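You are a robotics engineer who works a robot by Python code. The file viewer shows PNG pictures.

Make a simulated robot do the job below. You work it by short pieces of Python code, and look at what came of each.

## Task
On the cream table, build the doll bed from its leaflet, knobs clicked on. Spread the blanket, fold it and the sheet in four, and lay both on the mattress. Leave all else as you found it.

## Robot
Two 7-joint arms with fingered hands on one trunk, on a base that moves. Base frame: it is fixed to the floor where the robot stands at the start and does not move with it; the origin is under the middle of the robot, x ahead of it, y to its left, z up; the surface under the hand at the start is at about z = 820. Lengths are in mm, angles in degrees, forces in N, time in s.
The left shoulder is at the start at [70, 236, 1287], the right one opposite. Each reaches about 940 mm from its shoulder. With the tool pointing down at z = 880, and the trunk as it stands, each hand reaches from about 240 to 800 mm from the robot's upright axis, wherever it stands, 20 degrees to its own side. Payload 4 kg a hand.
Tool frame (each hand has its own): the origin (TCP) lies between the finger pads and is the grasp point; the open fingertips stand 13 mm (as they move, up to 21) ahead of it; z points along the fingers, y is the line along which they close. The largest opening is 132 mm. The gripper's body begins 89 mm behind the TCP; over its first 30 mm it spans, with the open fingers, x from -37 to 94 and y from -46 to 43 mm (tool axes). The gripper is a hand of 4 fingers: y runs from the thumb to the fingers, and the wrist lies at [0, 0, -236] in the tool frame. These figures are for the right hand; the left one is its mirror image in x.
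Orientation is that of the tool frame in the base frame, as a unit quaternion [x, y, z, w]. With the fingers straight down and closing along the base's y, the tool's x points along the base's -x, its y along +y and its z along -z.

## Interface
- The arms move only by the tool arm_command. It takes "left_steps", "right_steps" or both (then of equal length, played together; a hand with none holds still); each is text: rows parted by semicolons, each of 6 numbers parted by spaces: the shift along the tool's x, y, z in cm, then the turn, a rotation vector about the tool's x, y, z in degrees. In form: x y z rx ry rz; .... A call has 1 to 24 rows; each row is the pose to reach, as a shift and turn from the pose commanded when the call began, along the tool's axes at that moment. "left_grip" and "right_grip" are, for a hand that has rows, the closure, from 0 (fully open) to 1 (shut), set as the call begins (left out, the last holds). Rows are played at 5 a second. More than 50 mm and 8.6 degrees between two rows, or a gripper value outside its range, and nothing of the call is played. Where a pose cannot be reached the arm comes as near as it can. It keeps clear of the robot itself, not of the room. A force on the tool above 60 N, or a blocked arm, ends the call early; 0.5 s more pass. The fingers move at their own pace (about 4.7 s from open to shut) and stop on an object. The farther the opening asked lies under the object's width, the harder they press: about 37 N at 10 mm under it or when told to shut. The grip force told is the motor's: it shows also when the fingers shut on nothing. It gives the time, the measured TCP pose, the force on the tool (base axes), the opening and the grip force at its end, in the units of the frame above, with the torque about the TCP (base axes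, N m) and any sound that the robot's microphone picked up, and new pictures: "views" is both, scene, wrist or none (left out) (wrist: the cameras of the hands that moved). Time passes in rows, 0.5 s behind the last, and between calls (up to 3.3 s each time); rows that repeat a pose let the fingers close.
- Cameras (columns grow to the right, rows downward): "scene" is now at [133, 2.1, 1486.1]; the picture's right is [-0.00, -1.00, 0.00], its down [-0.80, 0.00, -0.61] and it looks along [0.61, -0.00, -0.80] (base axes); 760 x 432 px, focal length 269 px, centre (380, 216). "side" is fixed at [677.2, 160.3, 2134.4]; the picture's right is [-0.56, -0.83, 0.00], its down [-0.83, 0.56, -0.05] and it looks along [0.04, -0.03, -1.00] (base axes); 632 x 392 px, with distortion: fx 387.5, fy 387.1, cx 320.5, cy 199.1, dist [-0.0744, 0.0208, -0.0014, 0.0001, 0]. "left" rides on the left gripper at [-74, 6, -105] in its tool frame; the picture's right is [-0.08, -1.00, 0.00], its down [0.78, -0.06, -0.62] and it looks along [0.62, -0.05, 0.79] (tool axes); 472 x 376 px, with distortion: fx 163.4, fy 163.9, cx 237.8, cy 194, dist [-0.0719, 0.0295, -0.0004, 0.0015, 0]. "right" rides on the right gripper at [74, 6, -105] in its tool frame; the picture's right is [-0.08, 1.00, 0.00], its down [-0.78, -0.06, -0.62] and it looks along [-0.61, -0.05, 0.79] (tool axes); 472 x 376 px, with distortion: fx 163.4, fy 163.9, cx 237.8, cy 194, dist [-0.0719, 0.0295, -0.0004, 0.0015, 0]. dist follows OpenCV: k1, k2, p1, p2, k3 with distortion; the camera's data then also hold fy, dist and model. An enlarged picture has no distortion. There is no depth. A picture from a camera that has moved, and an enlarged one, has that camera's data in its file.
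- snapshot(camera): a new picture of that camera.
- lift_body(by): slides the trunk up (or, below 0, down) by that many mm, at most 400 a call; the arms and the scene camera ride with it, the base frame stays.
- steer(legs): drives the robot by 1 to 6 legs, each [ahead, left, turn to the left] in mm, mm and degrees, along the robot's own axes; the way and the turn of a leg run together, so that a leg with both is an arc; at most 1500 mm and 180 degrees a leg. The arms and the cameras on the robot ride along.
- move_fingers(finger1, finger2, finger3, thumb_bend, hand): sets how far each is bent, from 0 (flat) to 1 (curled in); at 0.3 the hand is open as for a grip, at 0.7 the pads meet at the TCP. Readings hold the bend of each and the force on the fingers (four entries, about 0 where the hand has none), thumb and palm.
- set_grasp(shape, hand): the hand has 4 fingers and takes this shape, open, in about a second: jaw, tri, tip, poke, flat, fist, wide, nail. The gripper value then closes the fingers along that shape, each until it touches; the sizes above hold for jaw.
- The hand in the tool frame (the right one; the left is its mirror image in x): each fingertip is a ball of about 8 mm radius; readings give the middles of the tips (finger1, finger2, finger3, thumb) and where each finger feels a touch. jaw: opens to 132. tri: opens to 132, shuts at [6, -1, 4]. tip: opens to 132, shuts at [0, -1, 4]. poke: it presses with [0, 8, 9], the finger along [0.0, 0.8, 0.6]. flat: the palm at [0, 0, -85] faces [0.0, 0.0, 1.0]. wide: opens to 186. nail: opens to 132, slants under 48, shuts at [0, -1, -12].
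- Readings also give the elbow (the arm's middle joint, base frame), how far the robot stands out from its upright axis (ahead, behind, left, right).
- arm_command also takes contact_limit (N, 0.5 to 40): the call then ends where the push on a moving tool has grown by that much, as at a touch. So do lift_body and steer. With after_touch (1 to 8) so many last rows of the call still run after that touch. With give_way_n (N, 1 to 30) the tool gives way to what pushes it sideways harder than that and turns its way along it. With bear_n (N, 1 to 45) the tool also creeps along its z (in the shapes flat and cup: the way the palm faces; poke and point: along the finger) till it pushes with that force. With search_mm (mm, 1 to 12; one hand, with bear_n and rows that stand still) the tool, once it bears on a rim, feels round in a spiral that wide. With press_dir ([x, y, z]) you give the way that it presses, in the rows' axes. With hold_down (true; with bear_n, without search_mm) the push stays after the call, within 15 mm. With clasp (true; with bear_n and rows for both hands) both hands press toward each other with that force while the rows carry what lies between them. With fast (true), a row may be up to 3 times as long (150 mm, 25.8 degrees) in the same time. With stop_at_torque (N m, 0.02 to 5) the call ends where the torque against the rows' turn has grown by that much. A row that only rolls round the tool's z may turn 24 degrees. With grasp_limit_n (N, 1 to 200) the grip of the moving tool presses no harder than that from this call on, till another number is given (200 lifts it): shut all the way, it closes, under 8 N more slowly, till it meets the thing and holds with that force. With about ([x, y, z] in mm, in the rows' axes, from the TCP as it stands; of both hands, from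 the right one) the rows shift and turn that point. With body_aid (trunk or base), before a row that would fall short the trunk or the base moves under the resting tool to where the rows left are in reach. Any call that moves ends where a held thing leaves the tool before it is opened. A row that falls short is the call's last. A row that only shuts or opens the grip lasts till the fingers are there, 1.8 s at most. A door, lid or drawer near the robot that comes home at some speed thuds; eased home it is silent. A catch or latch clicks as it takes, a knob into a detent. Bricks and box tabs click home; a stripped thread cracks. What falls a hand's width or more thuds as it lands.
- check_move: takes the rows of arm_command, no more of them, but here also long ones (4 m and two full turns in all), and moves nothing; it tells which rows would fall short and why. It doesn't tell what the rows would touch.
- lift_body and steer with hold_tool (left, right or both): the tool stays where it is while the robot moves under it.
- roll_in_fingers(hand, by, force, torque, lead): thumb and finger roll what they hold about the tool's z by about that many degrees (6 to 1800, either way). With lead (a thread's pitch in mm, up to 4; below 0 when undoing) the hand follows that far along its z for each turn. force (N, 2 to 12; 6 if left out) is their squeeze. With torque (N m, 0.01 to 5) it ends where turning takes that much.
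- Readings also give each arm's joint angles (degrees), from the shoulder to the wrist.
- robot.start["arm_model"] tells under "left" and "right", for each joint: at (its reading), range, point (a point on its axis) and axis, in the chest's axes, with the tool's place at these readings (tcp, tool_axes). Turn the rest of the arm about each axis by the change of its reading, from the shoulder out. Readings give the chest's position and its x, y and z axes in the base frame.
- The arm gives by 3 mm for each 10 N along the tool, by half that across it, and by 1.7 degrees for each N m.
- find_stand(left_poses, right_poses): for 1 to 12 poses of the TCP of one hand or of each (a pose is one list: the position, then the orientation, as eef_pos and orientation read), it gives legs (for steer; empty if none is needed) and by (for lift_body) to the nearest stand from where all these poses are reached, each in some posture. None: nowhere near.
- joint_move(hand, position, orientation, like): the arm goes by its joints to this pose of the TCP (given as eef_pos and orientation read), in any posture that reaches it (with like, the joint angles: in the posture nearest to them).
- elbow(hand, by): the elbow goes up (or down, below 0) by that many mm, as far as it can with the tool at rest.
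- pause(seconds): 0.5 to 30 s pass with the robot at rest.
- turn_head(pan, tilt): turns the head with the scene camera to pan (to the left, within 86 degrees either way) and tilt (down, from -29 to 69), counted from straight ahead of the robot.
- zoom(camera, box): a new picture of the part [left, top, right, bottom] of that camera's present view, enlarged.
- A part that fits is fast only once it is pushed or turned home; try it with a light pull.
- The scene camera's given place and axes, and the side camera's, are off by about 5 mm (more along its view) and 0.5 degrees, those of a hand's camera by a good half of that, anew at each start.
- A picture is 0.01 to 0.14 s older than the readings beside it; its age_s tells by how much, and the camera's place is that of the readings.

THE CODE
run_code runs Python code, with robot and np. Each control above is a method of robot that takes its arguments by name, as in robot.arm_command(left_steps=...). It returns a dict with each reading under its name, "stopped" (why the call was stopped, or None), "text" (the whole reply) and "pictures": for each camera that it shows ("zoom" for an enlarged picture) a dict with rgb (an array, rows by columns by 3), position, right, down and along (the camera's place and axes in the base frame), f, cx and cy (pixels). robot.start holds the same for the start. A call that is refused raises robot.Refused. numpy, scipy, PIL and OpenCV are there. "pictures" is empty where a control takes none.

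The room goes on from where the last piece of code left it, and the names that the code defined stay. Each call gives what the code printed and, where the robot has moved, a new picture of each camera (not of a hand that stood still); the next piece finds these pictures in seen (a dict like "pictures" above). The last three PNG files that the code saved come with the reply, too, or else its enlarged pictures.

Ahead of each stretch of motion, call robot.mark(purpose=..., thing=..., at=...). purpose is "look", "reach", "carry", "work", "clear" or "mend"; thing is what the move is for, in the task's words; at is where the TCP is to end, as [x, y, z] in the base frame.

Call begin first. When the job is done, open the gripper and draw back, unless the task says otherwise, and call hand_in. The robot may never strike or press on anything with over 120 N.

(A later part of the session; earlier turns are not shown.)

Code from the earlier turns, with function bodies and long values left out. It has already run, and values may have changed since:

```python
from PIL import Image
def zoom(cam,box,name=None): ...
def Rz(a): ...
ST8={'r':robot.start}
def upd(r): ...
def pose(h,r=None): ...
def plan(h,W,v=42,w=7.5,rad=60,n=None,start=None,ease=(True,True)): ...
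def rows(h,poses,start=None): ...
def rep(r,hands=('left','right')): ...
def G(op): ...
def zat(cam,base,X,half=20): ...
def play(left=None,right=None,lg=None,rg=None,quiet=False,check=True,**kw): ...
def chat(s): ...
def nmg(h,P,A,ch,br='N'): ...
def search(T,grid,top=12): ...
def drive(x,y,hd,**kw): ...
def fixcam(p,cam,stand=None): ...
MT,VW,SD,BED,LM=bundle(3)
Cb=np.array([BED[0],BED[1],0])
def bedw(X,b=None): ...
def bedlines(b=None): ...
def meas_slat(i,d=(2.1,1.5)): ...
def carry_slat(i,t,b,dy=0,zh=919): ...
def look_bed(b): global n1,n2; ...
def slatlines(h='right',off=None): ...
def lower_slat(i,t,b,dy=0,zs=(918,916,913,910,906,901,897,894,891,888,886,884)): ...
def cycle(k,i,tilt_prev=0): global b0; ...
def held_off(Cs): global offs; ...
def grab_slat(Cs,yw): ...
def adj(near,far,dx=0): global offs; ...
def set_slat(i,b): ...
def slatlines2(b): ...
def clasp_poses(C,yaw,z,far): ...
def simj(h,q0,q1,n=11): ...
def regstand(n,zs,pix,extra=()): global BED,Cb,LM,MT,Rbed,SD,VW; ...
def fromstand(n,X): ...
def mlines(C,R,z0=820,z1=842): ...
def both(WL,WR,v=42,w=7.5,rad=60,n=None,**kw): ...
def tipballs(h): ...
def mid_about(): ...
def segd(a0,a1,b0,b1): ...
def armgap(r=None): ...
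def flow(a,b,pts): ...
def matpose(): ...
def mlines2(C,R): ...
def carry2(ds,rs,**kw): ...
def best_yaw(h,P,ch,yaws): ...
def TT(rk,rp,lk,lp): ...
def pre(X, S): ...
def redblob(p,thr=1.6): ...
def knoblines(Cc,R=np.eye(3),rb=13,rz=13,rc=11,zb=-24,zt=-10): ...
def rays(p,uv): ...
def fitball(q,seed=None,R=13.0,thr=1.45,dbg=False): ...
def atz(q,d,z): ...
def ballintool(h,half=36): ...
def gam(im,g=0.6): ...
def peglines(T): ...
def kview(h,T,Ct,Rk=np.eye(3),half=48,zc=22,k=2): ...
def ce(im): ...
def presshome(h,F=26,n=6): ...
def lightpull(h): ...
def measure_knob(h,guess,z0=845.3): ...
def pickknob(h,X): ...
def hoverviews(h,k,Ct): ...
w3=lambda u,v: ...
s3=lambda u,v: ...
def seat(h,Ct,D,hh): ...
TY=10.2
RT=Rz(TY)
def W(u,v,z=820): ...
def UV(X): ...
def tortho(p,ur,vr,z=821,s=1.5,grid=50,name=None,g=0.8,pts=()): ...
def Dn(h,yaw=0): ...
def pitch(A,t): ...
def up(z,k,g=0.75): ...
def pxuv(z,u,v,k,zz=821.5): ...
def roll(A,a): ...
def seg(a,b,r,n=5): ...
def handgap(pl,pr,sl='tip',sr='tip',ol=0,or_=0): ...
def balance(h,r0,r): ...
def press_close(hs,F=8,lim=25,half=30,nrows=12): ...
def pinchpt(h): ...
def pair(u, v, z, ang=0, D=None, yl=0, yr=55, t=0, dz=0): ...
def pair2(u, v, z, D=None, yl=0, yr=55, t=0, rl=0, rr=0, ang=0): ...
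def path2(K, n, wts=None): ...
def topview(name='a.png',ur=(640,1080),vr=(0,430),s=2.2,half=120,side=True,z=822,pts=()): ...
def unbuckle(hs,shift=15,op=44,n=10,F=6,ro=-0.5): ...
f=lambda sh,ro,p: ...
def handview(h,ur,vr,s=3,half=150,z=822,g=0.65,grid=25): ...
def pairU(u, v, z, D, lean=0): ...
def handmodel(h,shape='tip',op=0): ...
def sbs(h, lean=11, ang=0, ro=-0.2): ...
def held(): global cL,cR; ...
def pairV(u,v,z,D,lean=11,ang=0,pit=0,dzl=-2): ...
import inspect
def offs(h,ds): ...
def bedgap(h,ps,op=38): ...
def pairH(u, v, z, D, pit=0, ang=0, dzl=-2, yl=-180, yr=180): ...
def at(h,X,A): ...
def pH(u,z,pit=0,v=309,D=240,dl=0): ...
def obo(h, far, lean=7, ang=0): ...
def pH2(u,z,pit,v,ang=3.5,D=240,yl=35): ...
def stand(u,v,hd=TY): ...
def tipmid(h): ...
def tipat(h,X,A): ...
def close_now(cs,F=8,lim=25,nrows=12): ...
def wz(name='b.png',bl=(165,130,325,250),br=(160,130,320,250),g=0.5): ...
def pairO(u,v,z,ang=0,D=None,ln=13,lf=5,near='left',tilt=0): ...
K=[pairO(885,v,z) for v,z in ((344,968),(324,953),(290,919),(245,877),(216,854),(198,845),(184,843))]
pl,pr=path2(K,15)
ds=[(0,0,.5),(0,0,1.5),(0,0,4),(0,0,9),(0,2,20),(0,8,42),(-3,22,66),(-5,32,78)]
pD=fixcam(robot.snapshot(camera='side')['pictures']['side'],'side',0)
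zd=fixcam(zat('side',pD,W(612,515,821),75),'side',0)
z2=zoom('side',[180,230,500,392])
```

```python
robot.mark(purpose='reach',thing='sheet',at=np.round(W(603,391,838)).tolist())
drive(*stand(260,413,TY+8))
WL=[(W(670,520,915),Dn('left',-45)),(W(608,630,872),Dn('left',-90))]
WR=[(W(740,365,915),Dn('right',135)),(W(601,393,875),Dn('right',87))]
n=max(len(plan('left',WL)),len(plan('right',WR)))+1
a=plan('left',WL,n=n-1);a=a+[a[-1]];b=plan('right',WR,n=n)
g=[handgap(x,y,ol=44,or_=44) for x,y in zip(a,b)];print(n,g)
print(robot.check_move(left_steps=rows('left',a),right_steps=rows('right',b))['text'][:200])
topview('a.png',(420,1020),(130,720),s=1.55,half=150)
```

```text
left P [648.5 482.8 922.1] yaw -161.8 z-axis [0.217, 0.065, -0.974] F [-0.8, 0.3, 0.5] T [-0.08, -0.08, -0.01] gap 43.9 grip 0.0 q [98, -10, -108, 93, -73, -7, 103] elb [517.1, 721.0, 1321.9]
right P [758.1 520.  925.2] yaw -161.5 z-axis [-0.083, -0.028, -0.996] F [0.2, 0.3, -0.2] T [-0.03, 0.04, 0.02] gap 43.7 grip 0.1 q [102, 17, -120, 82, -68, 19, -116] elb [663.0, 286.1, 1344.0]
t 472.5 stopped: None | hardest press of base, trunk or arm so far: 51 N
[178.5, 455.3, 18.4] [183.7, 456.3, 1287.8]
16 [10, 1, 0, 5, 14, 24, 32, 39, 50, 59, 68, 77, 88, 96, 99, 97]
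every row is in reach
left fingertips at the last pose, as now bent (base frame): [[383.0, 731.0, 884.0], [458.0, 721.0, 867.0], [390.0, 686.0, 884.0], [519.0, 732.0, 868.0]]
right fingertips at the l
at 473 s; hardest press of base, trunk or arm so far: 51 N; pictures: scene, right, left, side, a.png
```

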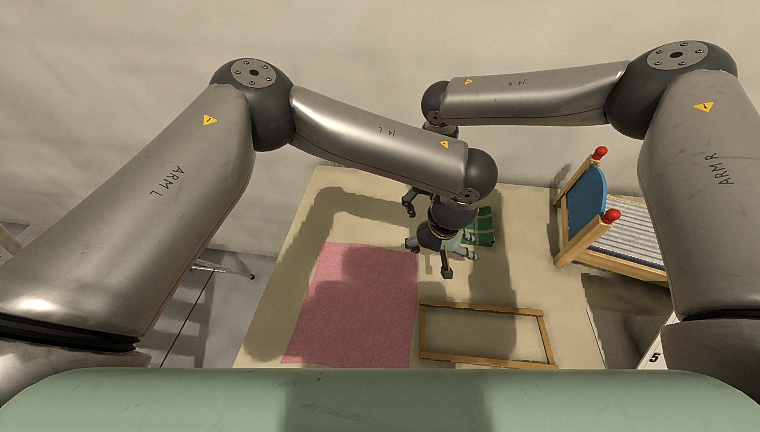

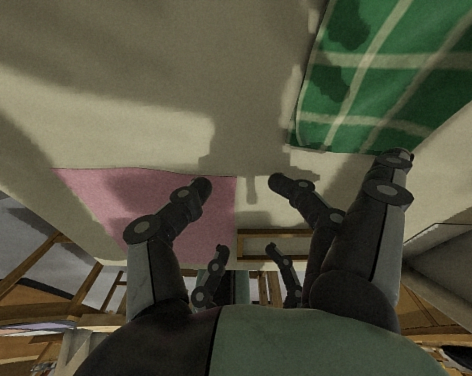

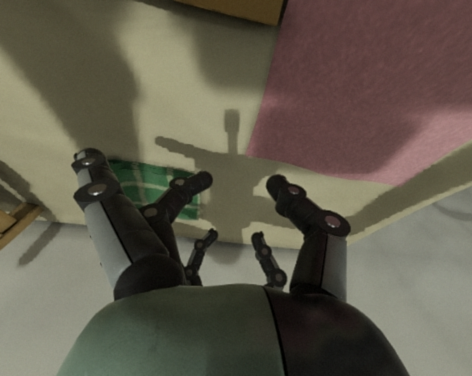

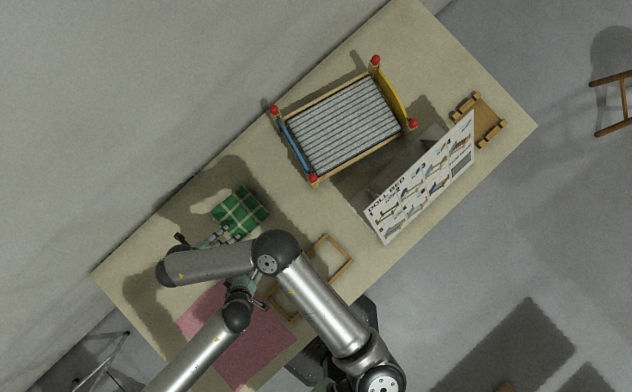

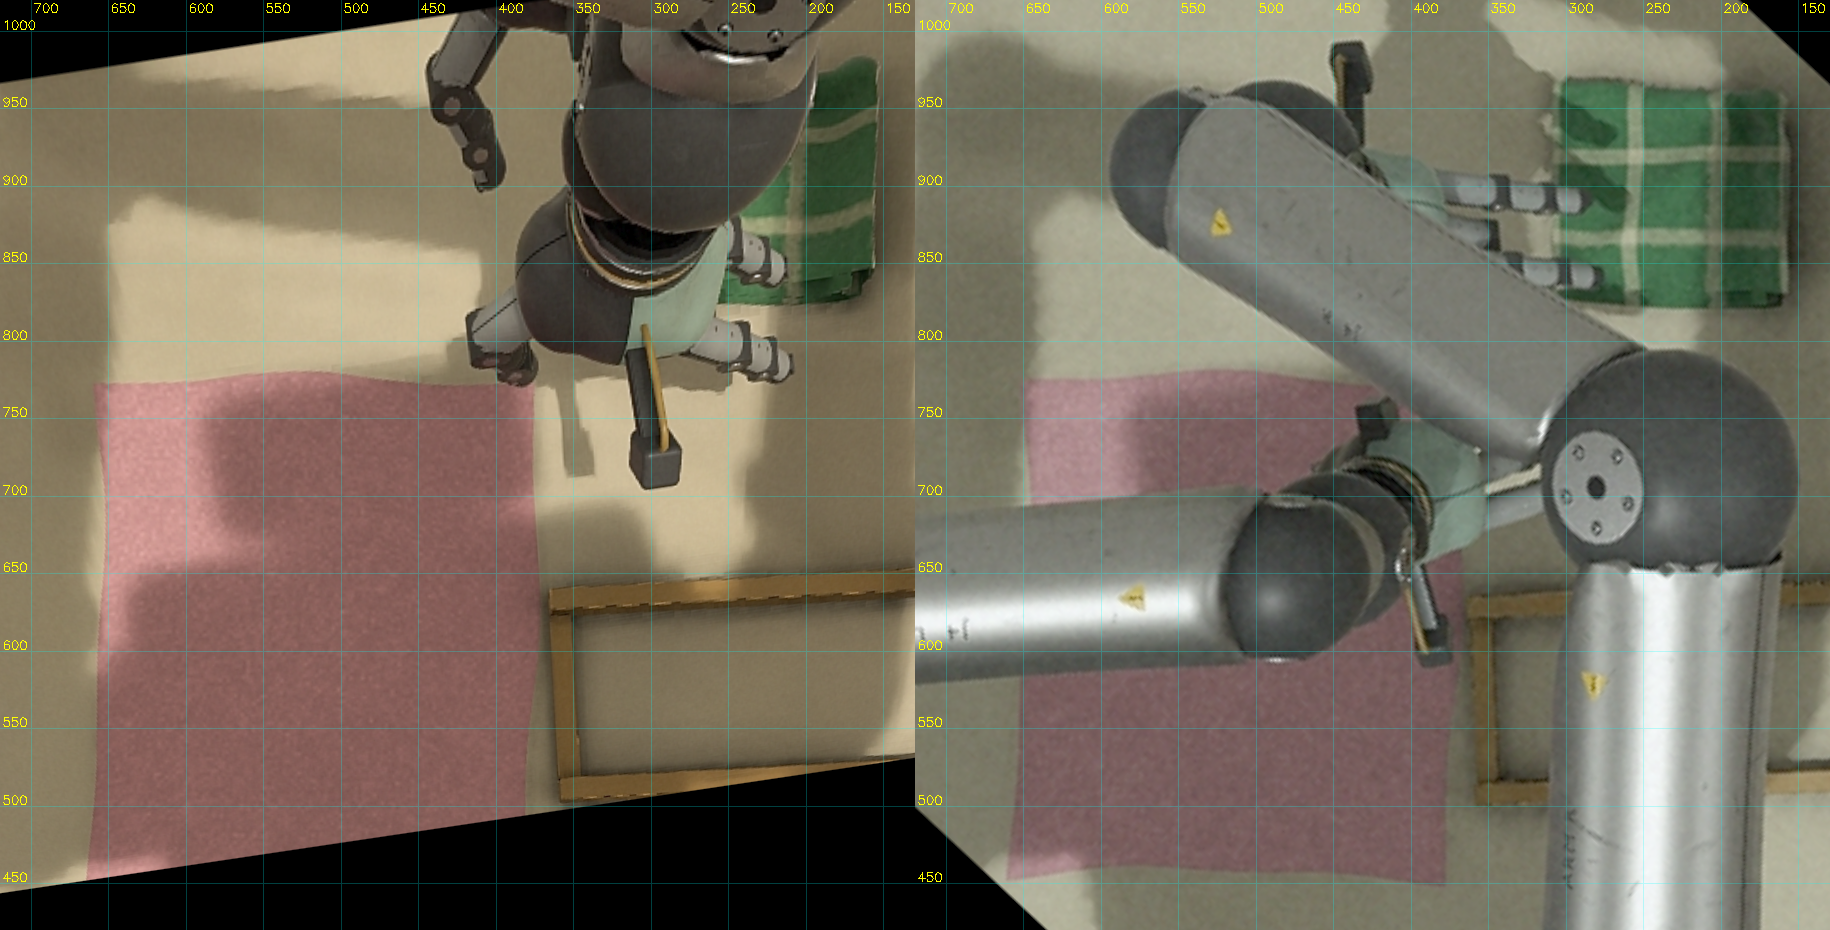

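```python
pl0,pr0=pose('left'),pose('right')
WL=[(W(690,470,918),obo('left',0,8,-15)),(W(640,600,905),Dn('left',-60)),(W(608,630,872),Dn('left',-90))]
WR=[(W(760,365,920),Dn('right',145)),(W(601,393,875),Dn('right',87))]
a=plan('left',WL);b=plan('right',WR);b=[pr0]*2+b;n=max(len(a),len(b));a=a+[a[-1]]*(n-len(a));b=b+[b[-1]]*(n-len(b))
g=[handgap(x,y,ol=44,or_=44) for x,y in zip(a,b)];print(n,g)
if min(g)>=10:
    play(a,b,lg=G(42),rg=G(42),views='wrist');print(armgap())
    Image.fromarray(np.hstack([handview('left',(430,800),(560,700),s=2.6),handview('right',(430,800),(320,460),s=2.6)])).save('a.png')
    print(tipmid('left'),tipmid('right'))
```

```text
17 [20, 38, 57, 71, 75, 81, 88, 93, 97, 98, 103, 106, 106, 105, 102, 98, 97]
left P [487.2 727.1 872.7] yaw 100.2 z-axis [-0.003, -0.0, -1.0] F [-0.1, 0.2, 0.4] T [-0.06, -0.02, 0.01] gap 41.4 grip 0.1 q [101, 33, -126, 127, -60, -10, -10] elb [405.0, 956.0, 1329.8]
right P [522.5 492.6 875.3] yaw 97.1 z-axis [0.0, -0.0, -1.0] F [0.6, -0.1, -0.2] T [0.05, 0.12, 0.0] gap 41.2 grip 0.1 q [93, 20, -115, 127, -69, -12, 26] elb [667.7, 276.0, 1293.1]
t 477.1 stopped: None | left joints allow a turn about the tool's z of: [160.0, -180.0] | right joints allow a turn about the tool's z of: [140.0, -200.0] | hardest press of base, trunk or arm so far: 51 N
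233
[609.4 629.3 868.4] [602. 392. 870.]
at 477 s; hardest press of base, trunk or arm so far: 51 N; pictures: scene, right, left, side, a.png
```

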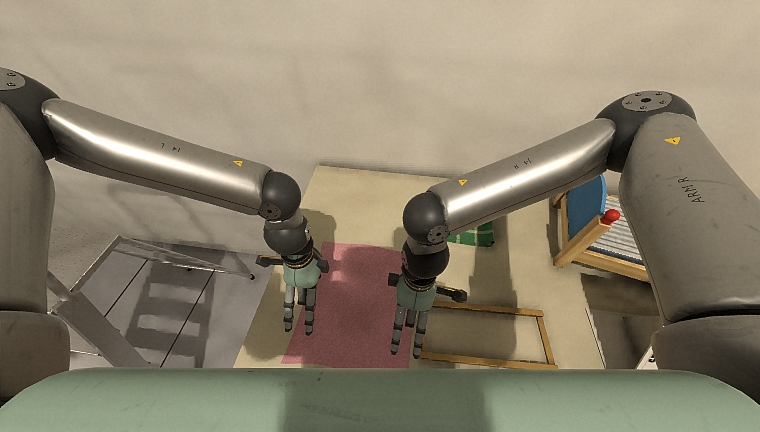

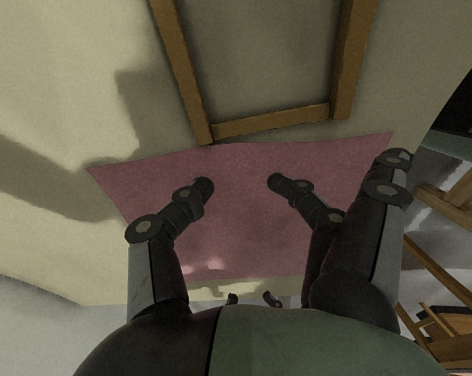

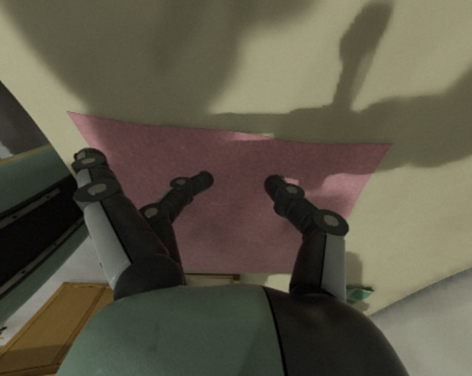

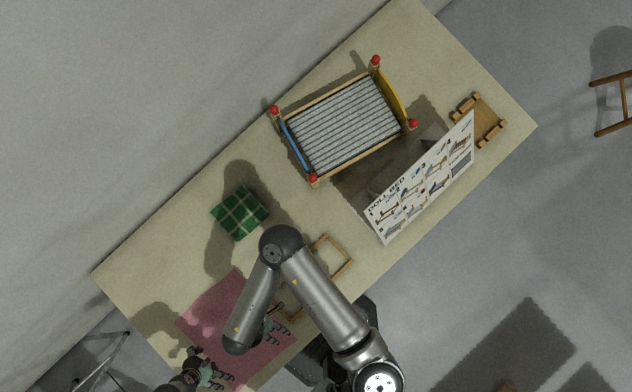

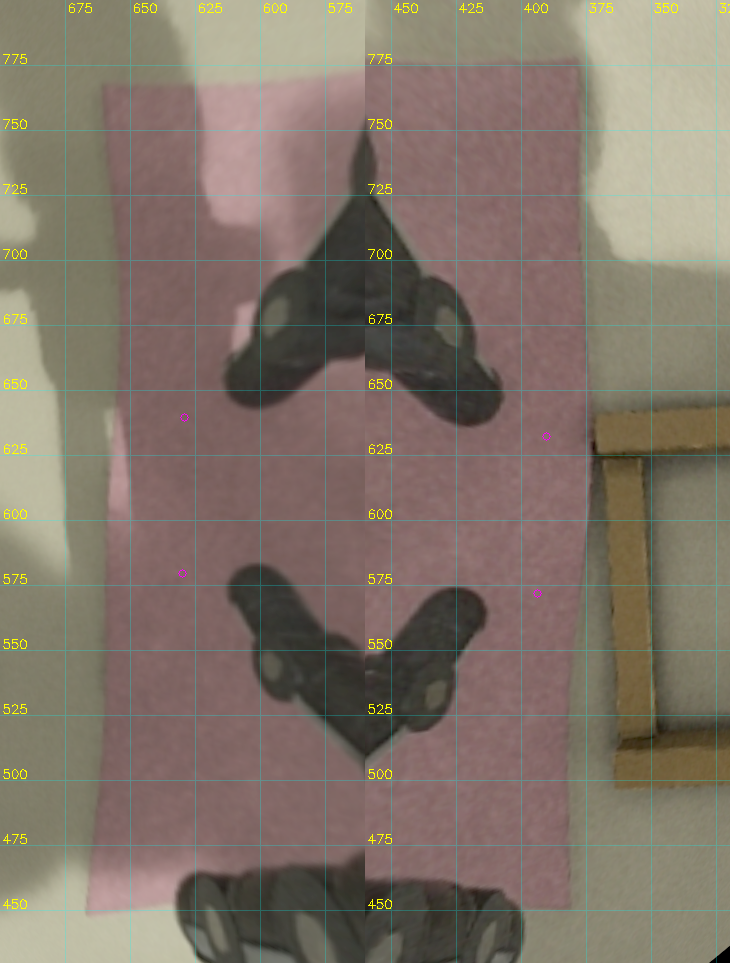

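```python
rfree=dict(ST8['r'])
tl=tipat('left',(601,640,828),Dn('left',-90));tr=tipat('right',(605.5,391.5,831),Dn('right',87))
both([tl],[tr],n=5)
cs={}
for h in('left','right'):
    x,y,f=balance(h,rfree,ST8['r']);cs[h]=float(np.clip(-y/30*0.9,-1,1)) if f>2 else 0.;print(h,x,y,f,cs[h])
```

```text
left P [477.8 735.  834.6] yaw 100.1 z-axis [0.007, 0.002, -1.0] F [-0.5, -0.7, 8.6] T [-0.04, -0.05, 0.01] gap 41.9 grip 0.1 q [94, 35, -125, 124, -60, -16, -14] elb [397.1, 967.1, 1290.0]
right P [525.6 492.8 836.8] yaw 97.1 z-axis [0.003, 0.0, -1.0] F [0.8, -0.2, 3.0] T [0.05, 0.02, 0.01] gap 41.2 grip 0.1 q [88, 19, -117, 123, -67, -16, 22] elb [666.8, 278.2, 1265.0]
t 478.5 stopped: None | left joints allow a turn about the tool's z of: [160.0, -190.0] | right joints allow a turn about the tool's z of: [150.0, -200.0] | hardest press of base, trunk or arm so far: 51 N
left -3.136540544678785 -4.870584714570905 8.2 0.14611754143712716
right 3.326649108359123 -30.160593551082325 3.2 0.9048178065324698
at 478 s; hardest press of base, trunk or arm so far: 51 N; pictures: scene, right, left, side
```

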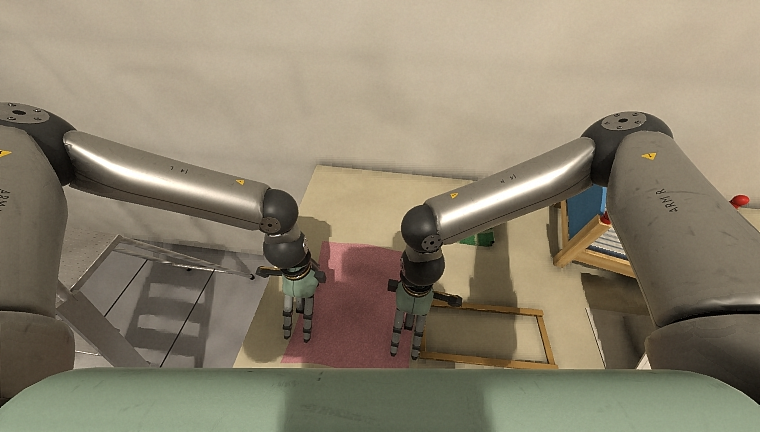

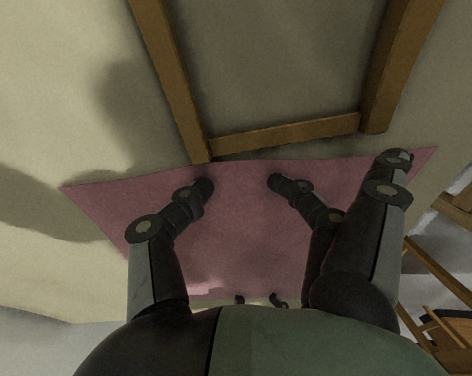

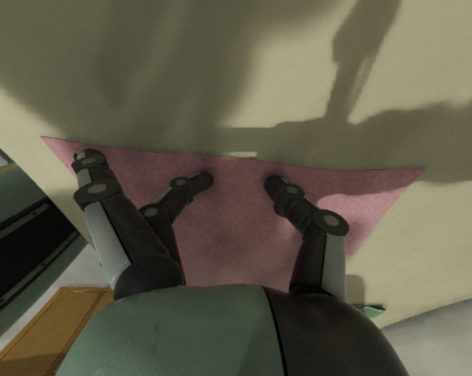

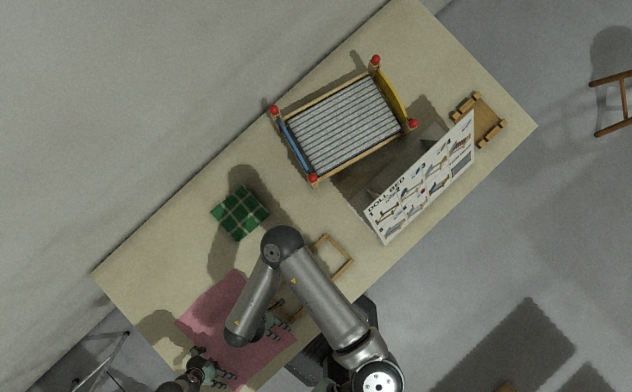

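```python
robot.mark(purpose='work',thing='sheet',at=np.round(W(835,400,842)).tolist())
r=upd(robot.arm_command(left_steps='; '.join(['0 0 0 0.1 0 0']*4),right_steps='; '.join(['0 0 0 0.5 0 0']*4),bear_n=8,views='none'));rep(r)
for h in('left','right'):
    x,y,f=balance(h,rfree,ST8['r']);cs[h]=float(np.clip(-y/30*0.9,-1,1));print(h,x,y,f,cs[h])
close_now(cs,F=8,nrows=12)
wz()
```

```text
left P [477.  735.  835.1] yaw 100.1 z-axis [0.0, -0.0, -1.0] F [-0.6, -1.0, 9.6] T [-0.09, 0.24, 0.03] gap 39.8 grip 0.0 q [94, 35, -125, 124, -60, -15, -14] elb [397.2, 966.0, 1290.0]
right P [525.3 493.1 836.3] yaw 97.2 z-axis [0.013, 0.002, -1.0] F [0.0, -1.3, 8.5] T [0.09, 0.19, -0.02] gap 42.8 grip 0.0 q [88, 19, -118, 123, -67, -17, 22] elb [667.1, 279.1, 1264.1]
t 479.8 stopped: None | left_mean force: [-0.58, -0.91, 8.31] | right_mean force: [0.21, -1.43, 7.23] | left joints allow a turn about the tool's z of: [160.0, -190.0] | right joints allow a turn about the tool's z of: [150.0, -200.0] | hardest press of base, trunk or arm so far: 51 N
left -3.428870134872382 27.32309372549887 9.2 -0.8196928117649661
right -7.3202120147967555 6.374833437229721 8.7 -0.1912450031168916
left P [478.4 735.1 834.8] yaw 100.1 z-axis [-0.004, -0.005, -1.0] F [0.9, -0.4, 6.5] T [0.0, -0.08, 0.01] gap 0.0 grip 25.4 q [94, 35, -125, 124, -60, -15, -15] elb [396.9, 966.8, 1290.0]
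right P [525.5 494.5 837. ] yaw 97.1 z-axis [0.003, 0.003, -1.0] F [-1.2, 1.0, 8.2] T [0.06, 0.11, 0.01] gap 3.0 grip 25.3 q [88, 19, -117, 123, -67, -16, 22] elb [667.0, 277.9, 1263.9]
t 482.7 stopped: None | left_mean force: [0.78, -0.39, 7.85] | right_mean force: [0.96, 0.45, 8.18] | left joints allow a turn about the tool's z of: [160.0, -190.0] | right joints allow a turn about the tool's z of: [150.0, -200.0] | hardest press of base, trunk or arm so far: 51 N
[0.1, 0.0, 0.0, 0.1, 0.0, 0.1] [[-23.0, 89.4, -2.2], [-0.4, 4.9, 5.1], [22.9, 90.9, -2.1], [0.0, -12.5, 3.4]]
[0.0, 0.1, 0.0, 0.0, 0.0, 0.1] [[23.1, 90.4, -3.4], [0.1, 7.3, 5.1], [-23.1, 94.1, -4.4], [0.0, -11.5, 2.3]]
at 485 s; hardest press of base, trunk or arm so far: 51 N; pictures: scene, right, left, side, b.png
```

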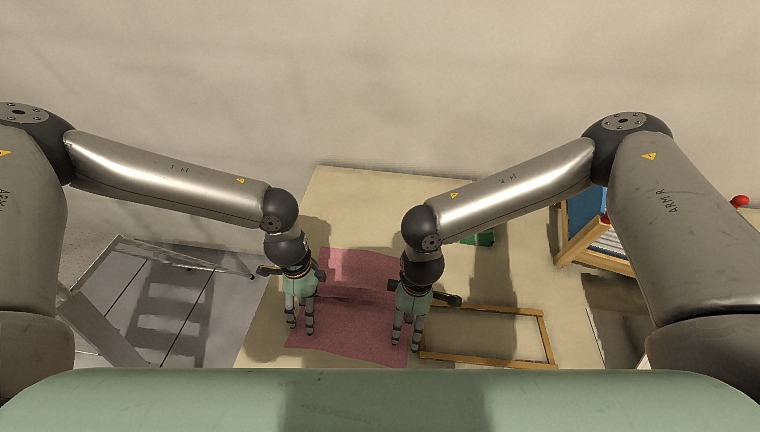

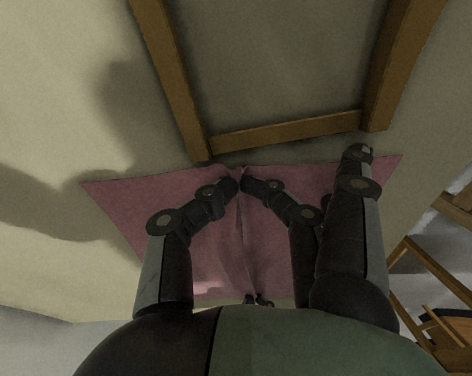

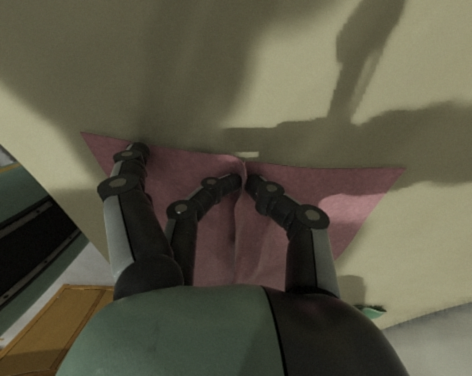

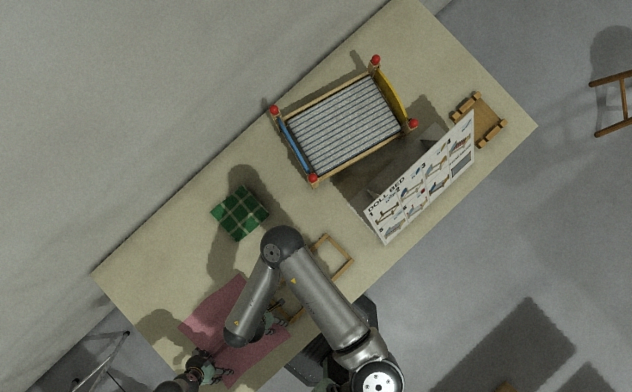

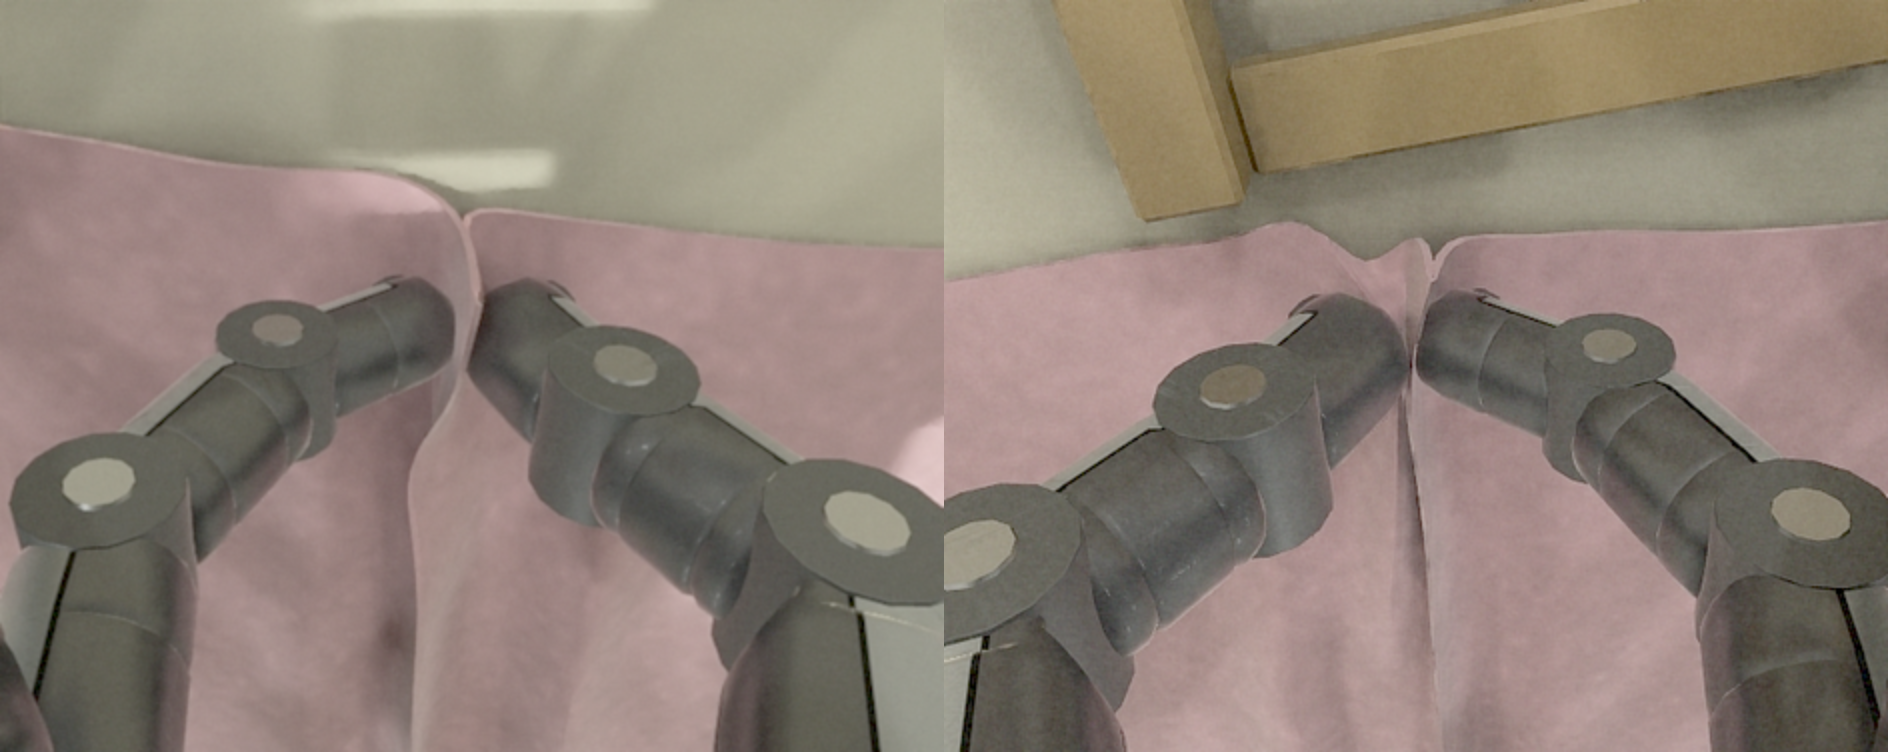

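```python
cL=pinchpt('left');cR=pinchpt('right');hl,hr=held();print(hl,hr)
Ds=float(np.linalg.norm((hl-hr)[:2]));vs_=float((hl[1]+hr[1])/2);print(Ds,vs_)
def pairS(u,v,z,D=None,pit=0,ang=0,yr=87):
    D=D or Ds;e=Rz(ang)@[0,1,0];out=[]
    for h,sg,c,dz,y in (('left',1,cL,-2,-90),('right',-1,cR,0,yr)):
        A=pitch(Dn(h,y+ang),pit);out.append((RT@(np.array([u,v,z+dz])+sg*e*D/2)-A@c,A))
    return out
K=[pairS(604,vs_+3,862,ang=.8),pairS(612,vs_+10,930,ang=.5),pairS(640,vs_+12,985),pairS(655,vs_+12,1002)]
pl,pr=path2(K,11)
play(pl,pr,views='wrist');print(held())
wz(bl=(170,80,310,200),br=(170,80,310,200))
pS=fixcam(robot.snapshot(camera='scene')['pictures']['scene'],'scene')
z1=zat('scene',pS,W(655,528,930),110);Image.fromarray(up(z1,1.6,0.7)).save('a.png')
```

```text
[604.8 638.9 830.5] [606.9 393.5 833.3]
245.47965863404508 516.2090133959982
left P [ 526.2  756.  1002.4] yaw 100.0 z-axis [-0.003, -0.0, -1.0] F [0.0, 0.0, 0.1] T [-0.04, 0.0, 0.01] gap 0.0 grip 25.4 q [115, 39, -115, 127, -72, 10, -14] elb [360.0, 972.9, 1397.1]
right P [ 571.1  513.6 1002.3] yaw 97.4 z-axis [0.003, -0.008, -1.0] F [0.6, -0.4, -0.5] T [0.1, 0.12, 0.0] gap 3.0 grip 25.3 q [114, 22, -110, 126, -69, 11, 24] elb [645.9, 257.1, 1411.0]
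t 488.2 stopped: None | left joints allow a turn about the tool's z of: [160.0, -180.0] | right joints allow a turn about the tool's z of: [150.0, -200.0] | hardest press of base, trunk or arm so far: 51 N
(array([655.1, 651. , 998.5]), array([655.1, 404.2, 998.6]))
at 490 s; hardest press of base, trunk or arm so far: 51 N; pictures: scene, right, left, side, b.png, a.png
```

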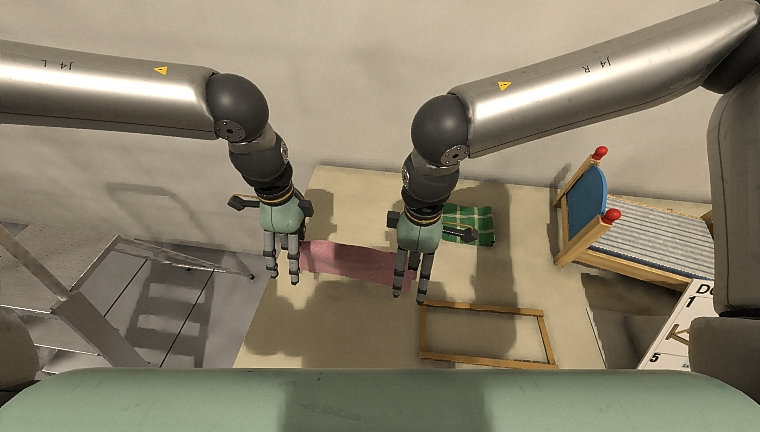

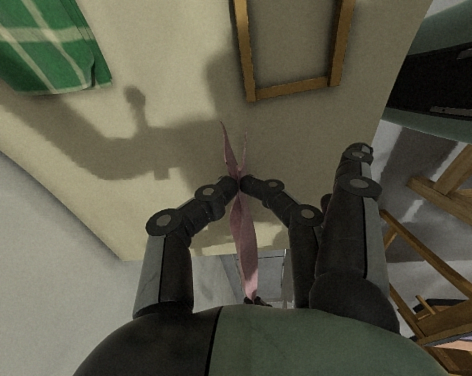

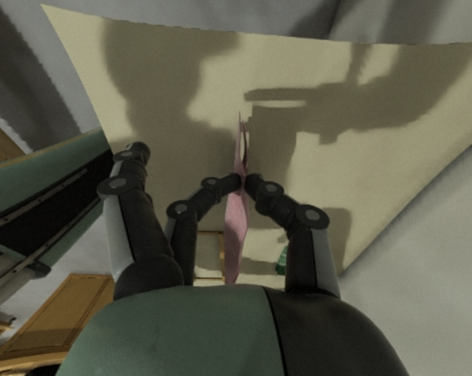

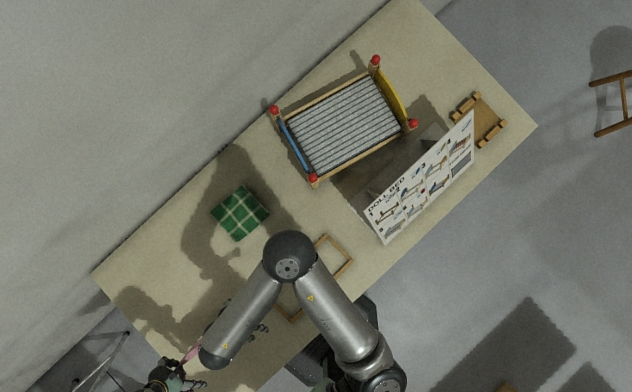

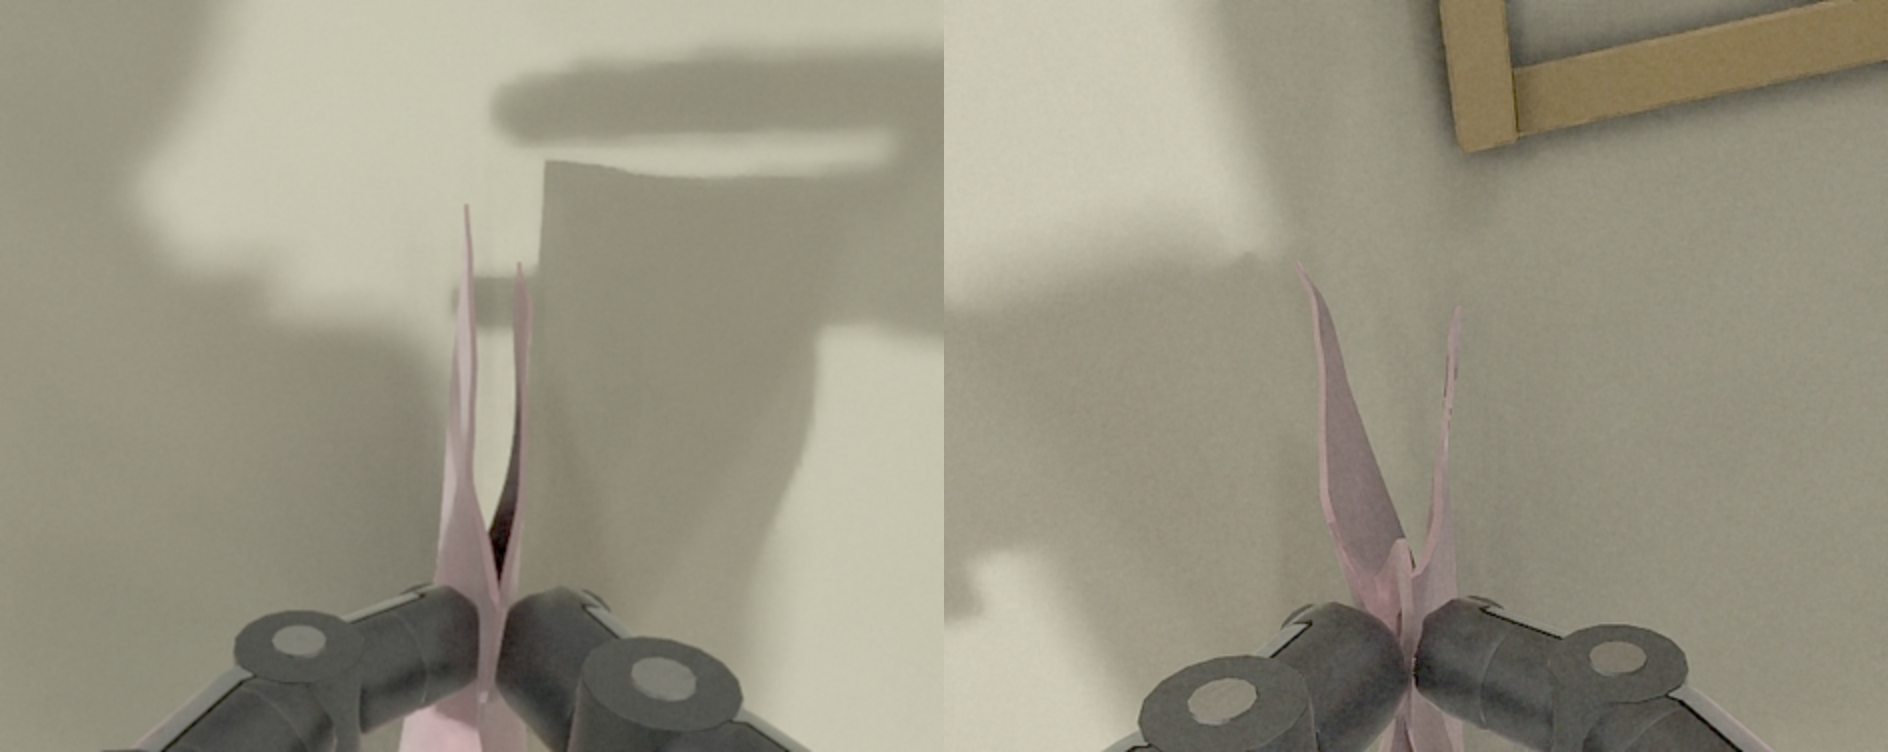

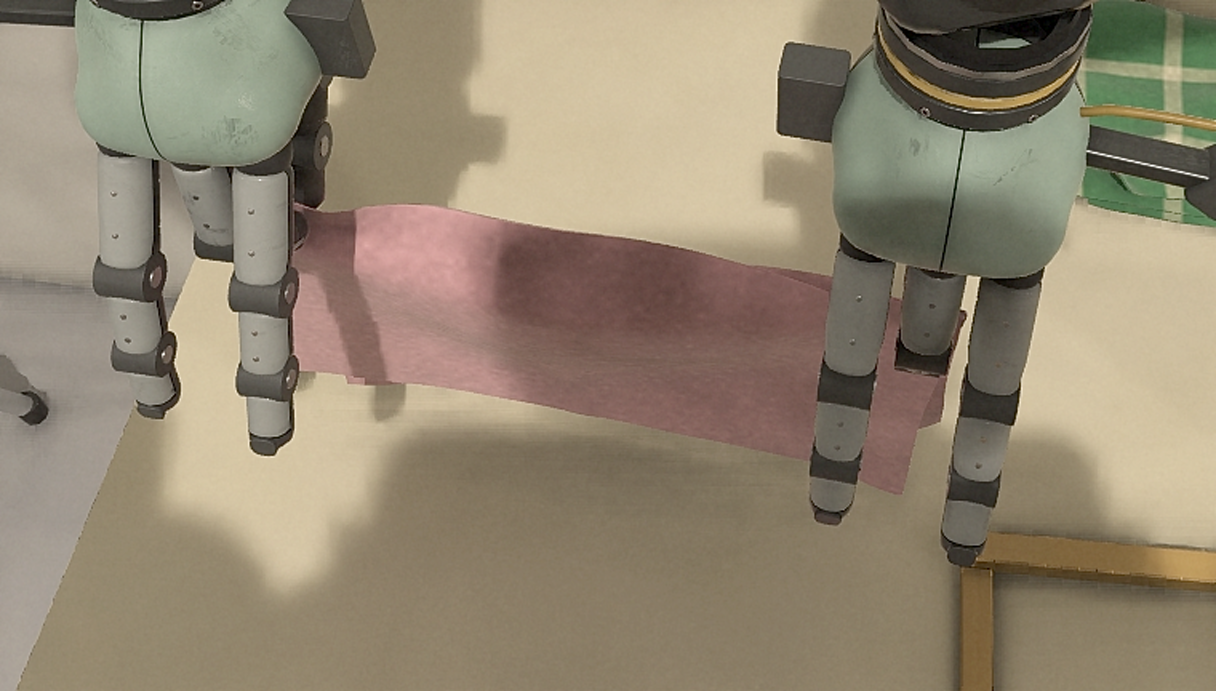

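```python
vv=vs_+12
K=[pairS(u,vv,z,pit=p) for u,z,p in ((660,982,0),(682,970,-1),(722,950,-3),(780,898,-6),(820,862,-9),(842,848,-10),(857,845,-10))]
pl,pr=path2(K,17)
play(pl,pr,views='wrist');print(held())
wz(bl=(60,90,300,280),br=(190,90,430,280),g=0.55)
topview('a.png',(650,950),(340,720),s=2.4)
```

```text
left P [724.  793.3 846.9] yaw 100.2 z-axis [-0.17, -0.029, -0.985] F [0.3, -0.3, 0.1] T [0.01, 0.04, 0.0] gap 0.0 grip 25.0 q [91, 4, -131, 49, -66, 32, -51] elb [499.9, 814.1, 1274.0]
right P [769.6 551.1 849.8] yaw 97.2 z-axis [-0.166, -0.029, -0.986] F [0.1, 0.2, -0.4] T [-0.01, 0.05, 0.02] gap 3.0 grip 25.0 q [93, 7, -128, 62, -61, 28, -20] elb [655.2, 350.0, 1291.8]
t 494.6 stopped: None | left joints allow a turn about the tool's z of: [130.0, -240.0] | right joints allow a turn about the tool's z of: [210.0, -160.0] | hardest press of base, trunk or arm so far: 51 N
(array([855.7, 652.7, 842.5]), array([856.5, 405.9, 845.8]))
at 495 s; hardest press of base, trunk or arm so far: 51 N; pictures: scene, right, left, side, b.png, a.png
```

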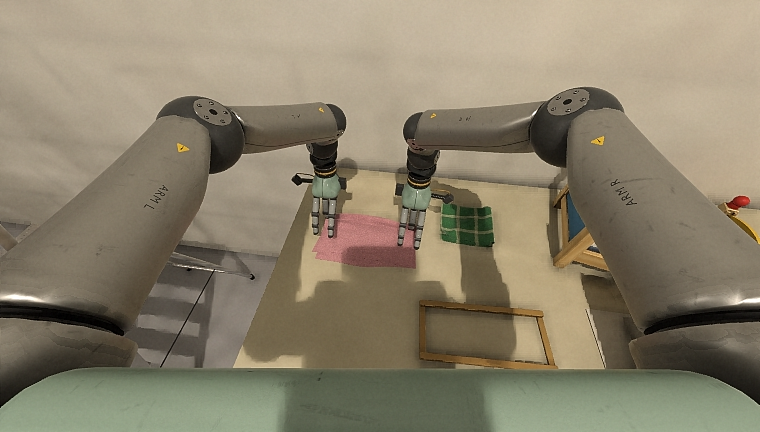

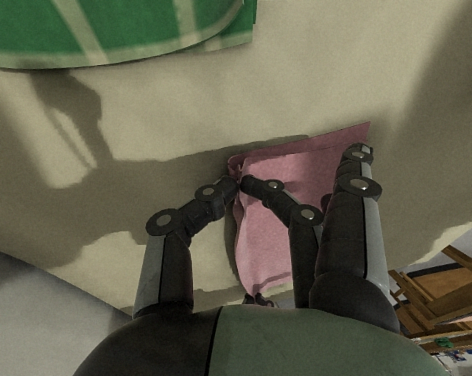

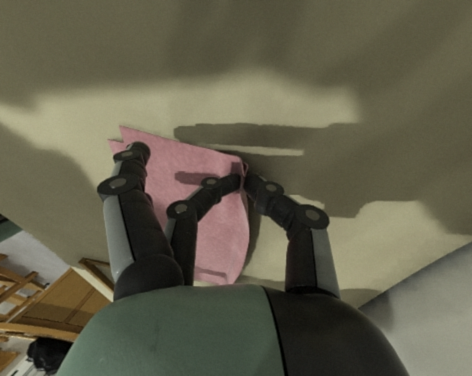

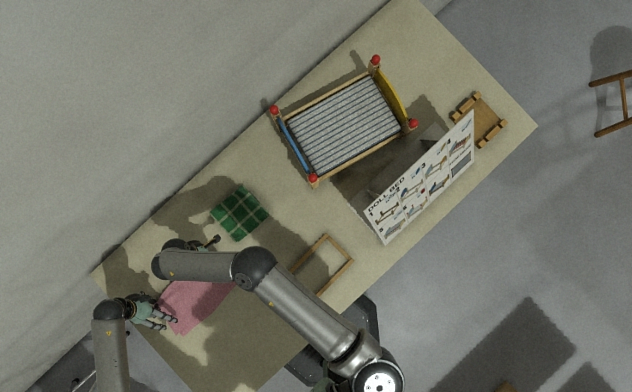

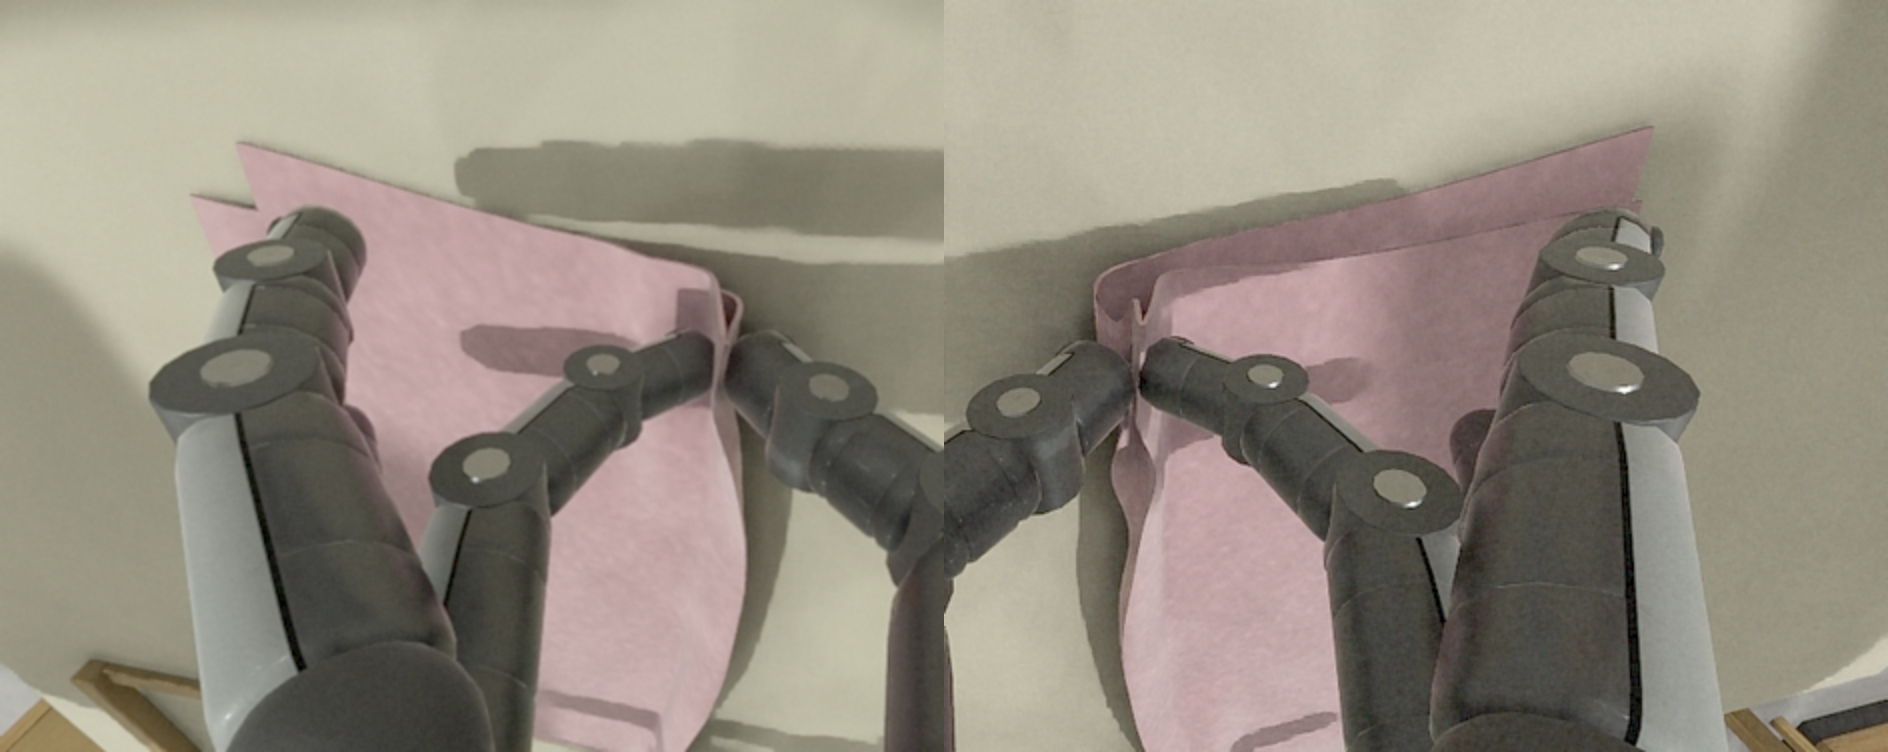

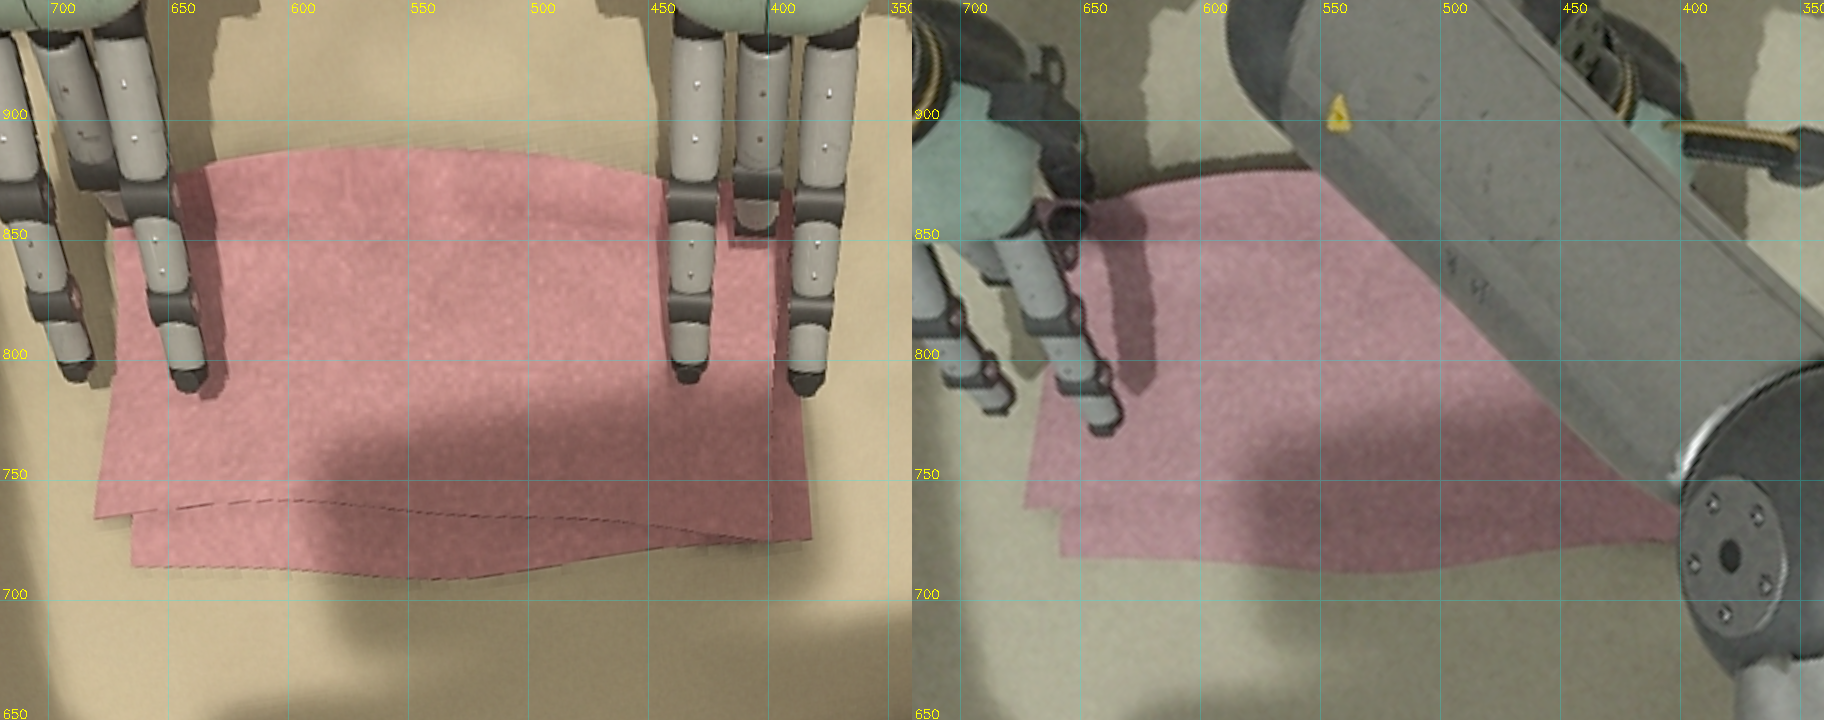

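```python
ds=[(1,0,.5),(2,0,1),(4,0,3),(6,0,8),(6,0,20),(2,0,40),(-6,0,58),(-10,0,66)]
robot.mark(purpose='clear',thing='sheet',at=np.round(offs('right',ds)[-1][0]).tolist())
play(offs('left',ds),offs('right',ds),lg=G(44),rg=G(44),views='wrist')
wz(bl=(100,70,320,250),br=(150,70,370,250),g=0.55)
topview('a.png',(650,950),(340,720),s=2.4)
```

```text
left P [714.7 791.3 913.3] yaw 100.3 z-axis [-0.168, -0.031, -0.985] F [0.3, -0.2, 0.1] T [0.0, 0.04, 0.0] gap 45.8 grip 0.0 q [99, 9, -126, 60, -71, 31, -48] elb [488.8, 840.1, 1324.1]
right P [760.5 548.5 915.4] yaw 97.2 z-axis [-0.166, -0.026, -0.986] F [0.3, 0.2, -0.5] T [-0.02, 0.09, 0.02] gap 45.1 grip 0.0 q [100, 10, -124, 71, -66, 29, -18] elb [658.2, 328.0, 1336.0]
t 496.7 stopped: None | left joints allow a turn about the tool's z of: [140.0, -230.0] | right joints allow a turn about the tool's z of: [200.0, -170.0] | hardest press of base, trunk or arm so far: 51 N
at 497 s; hardest press of base, trunk or arm so far: 51 N; pictures: scene, right, left, side, b.png, a.png
```

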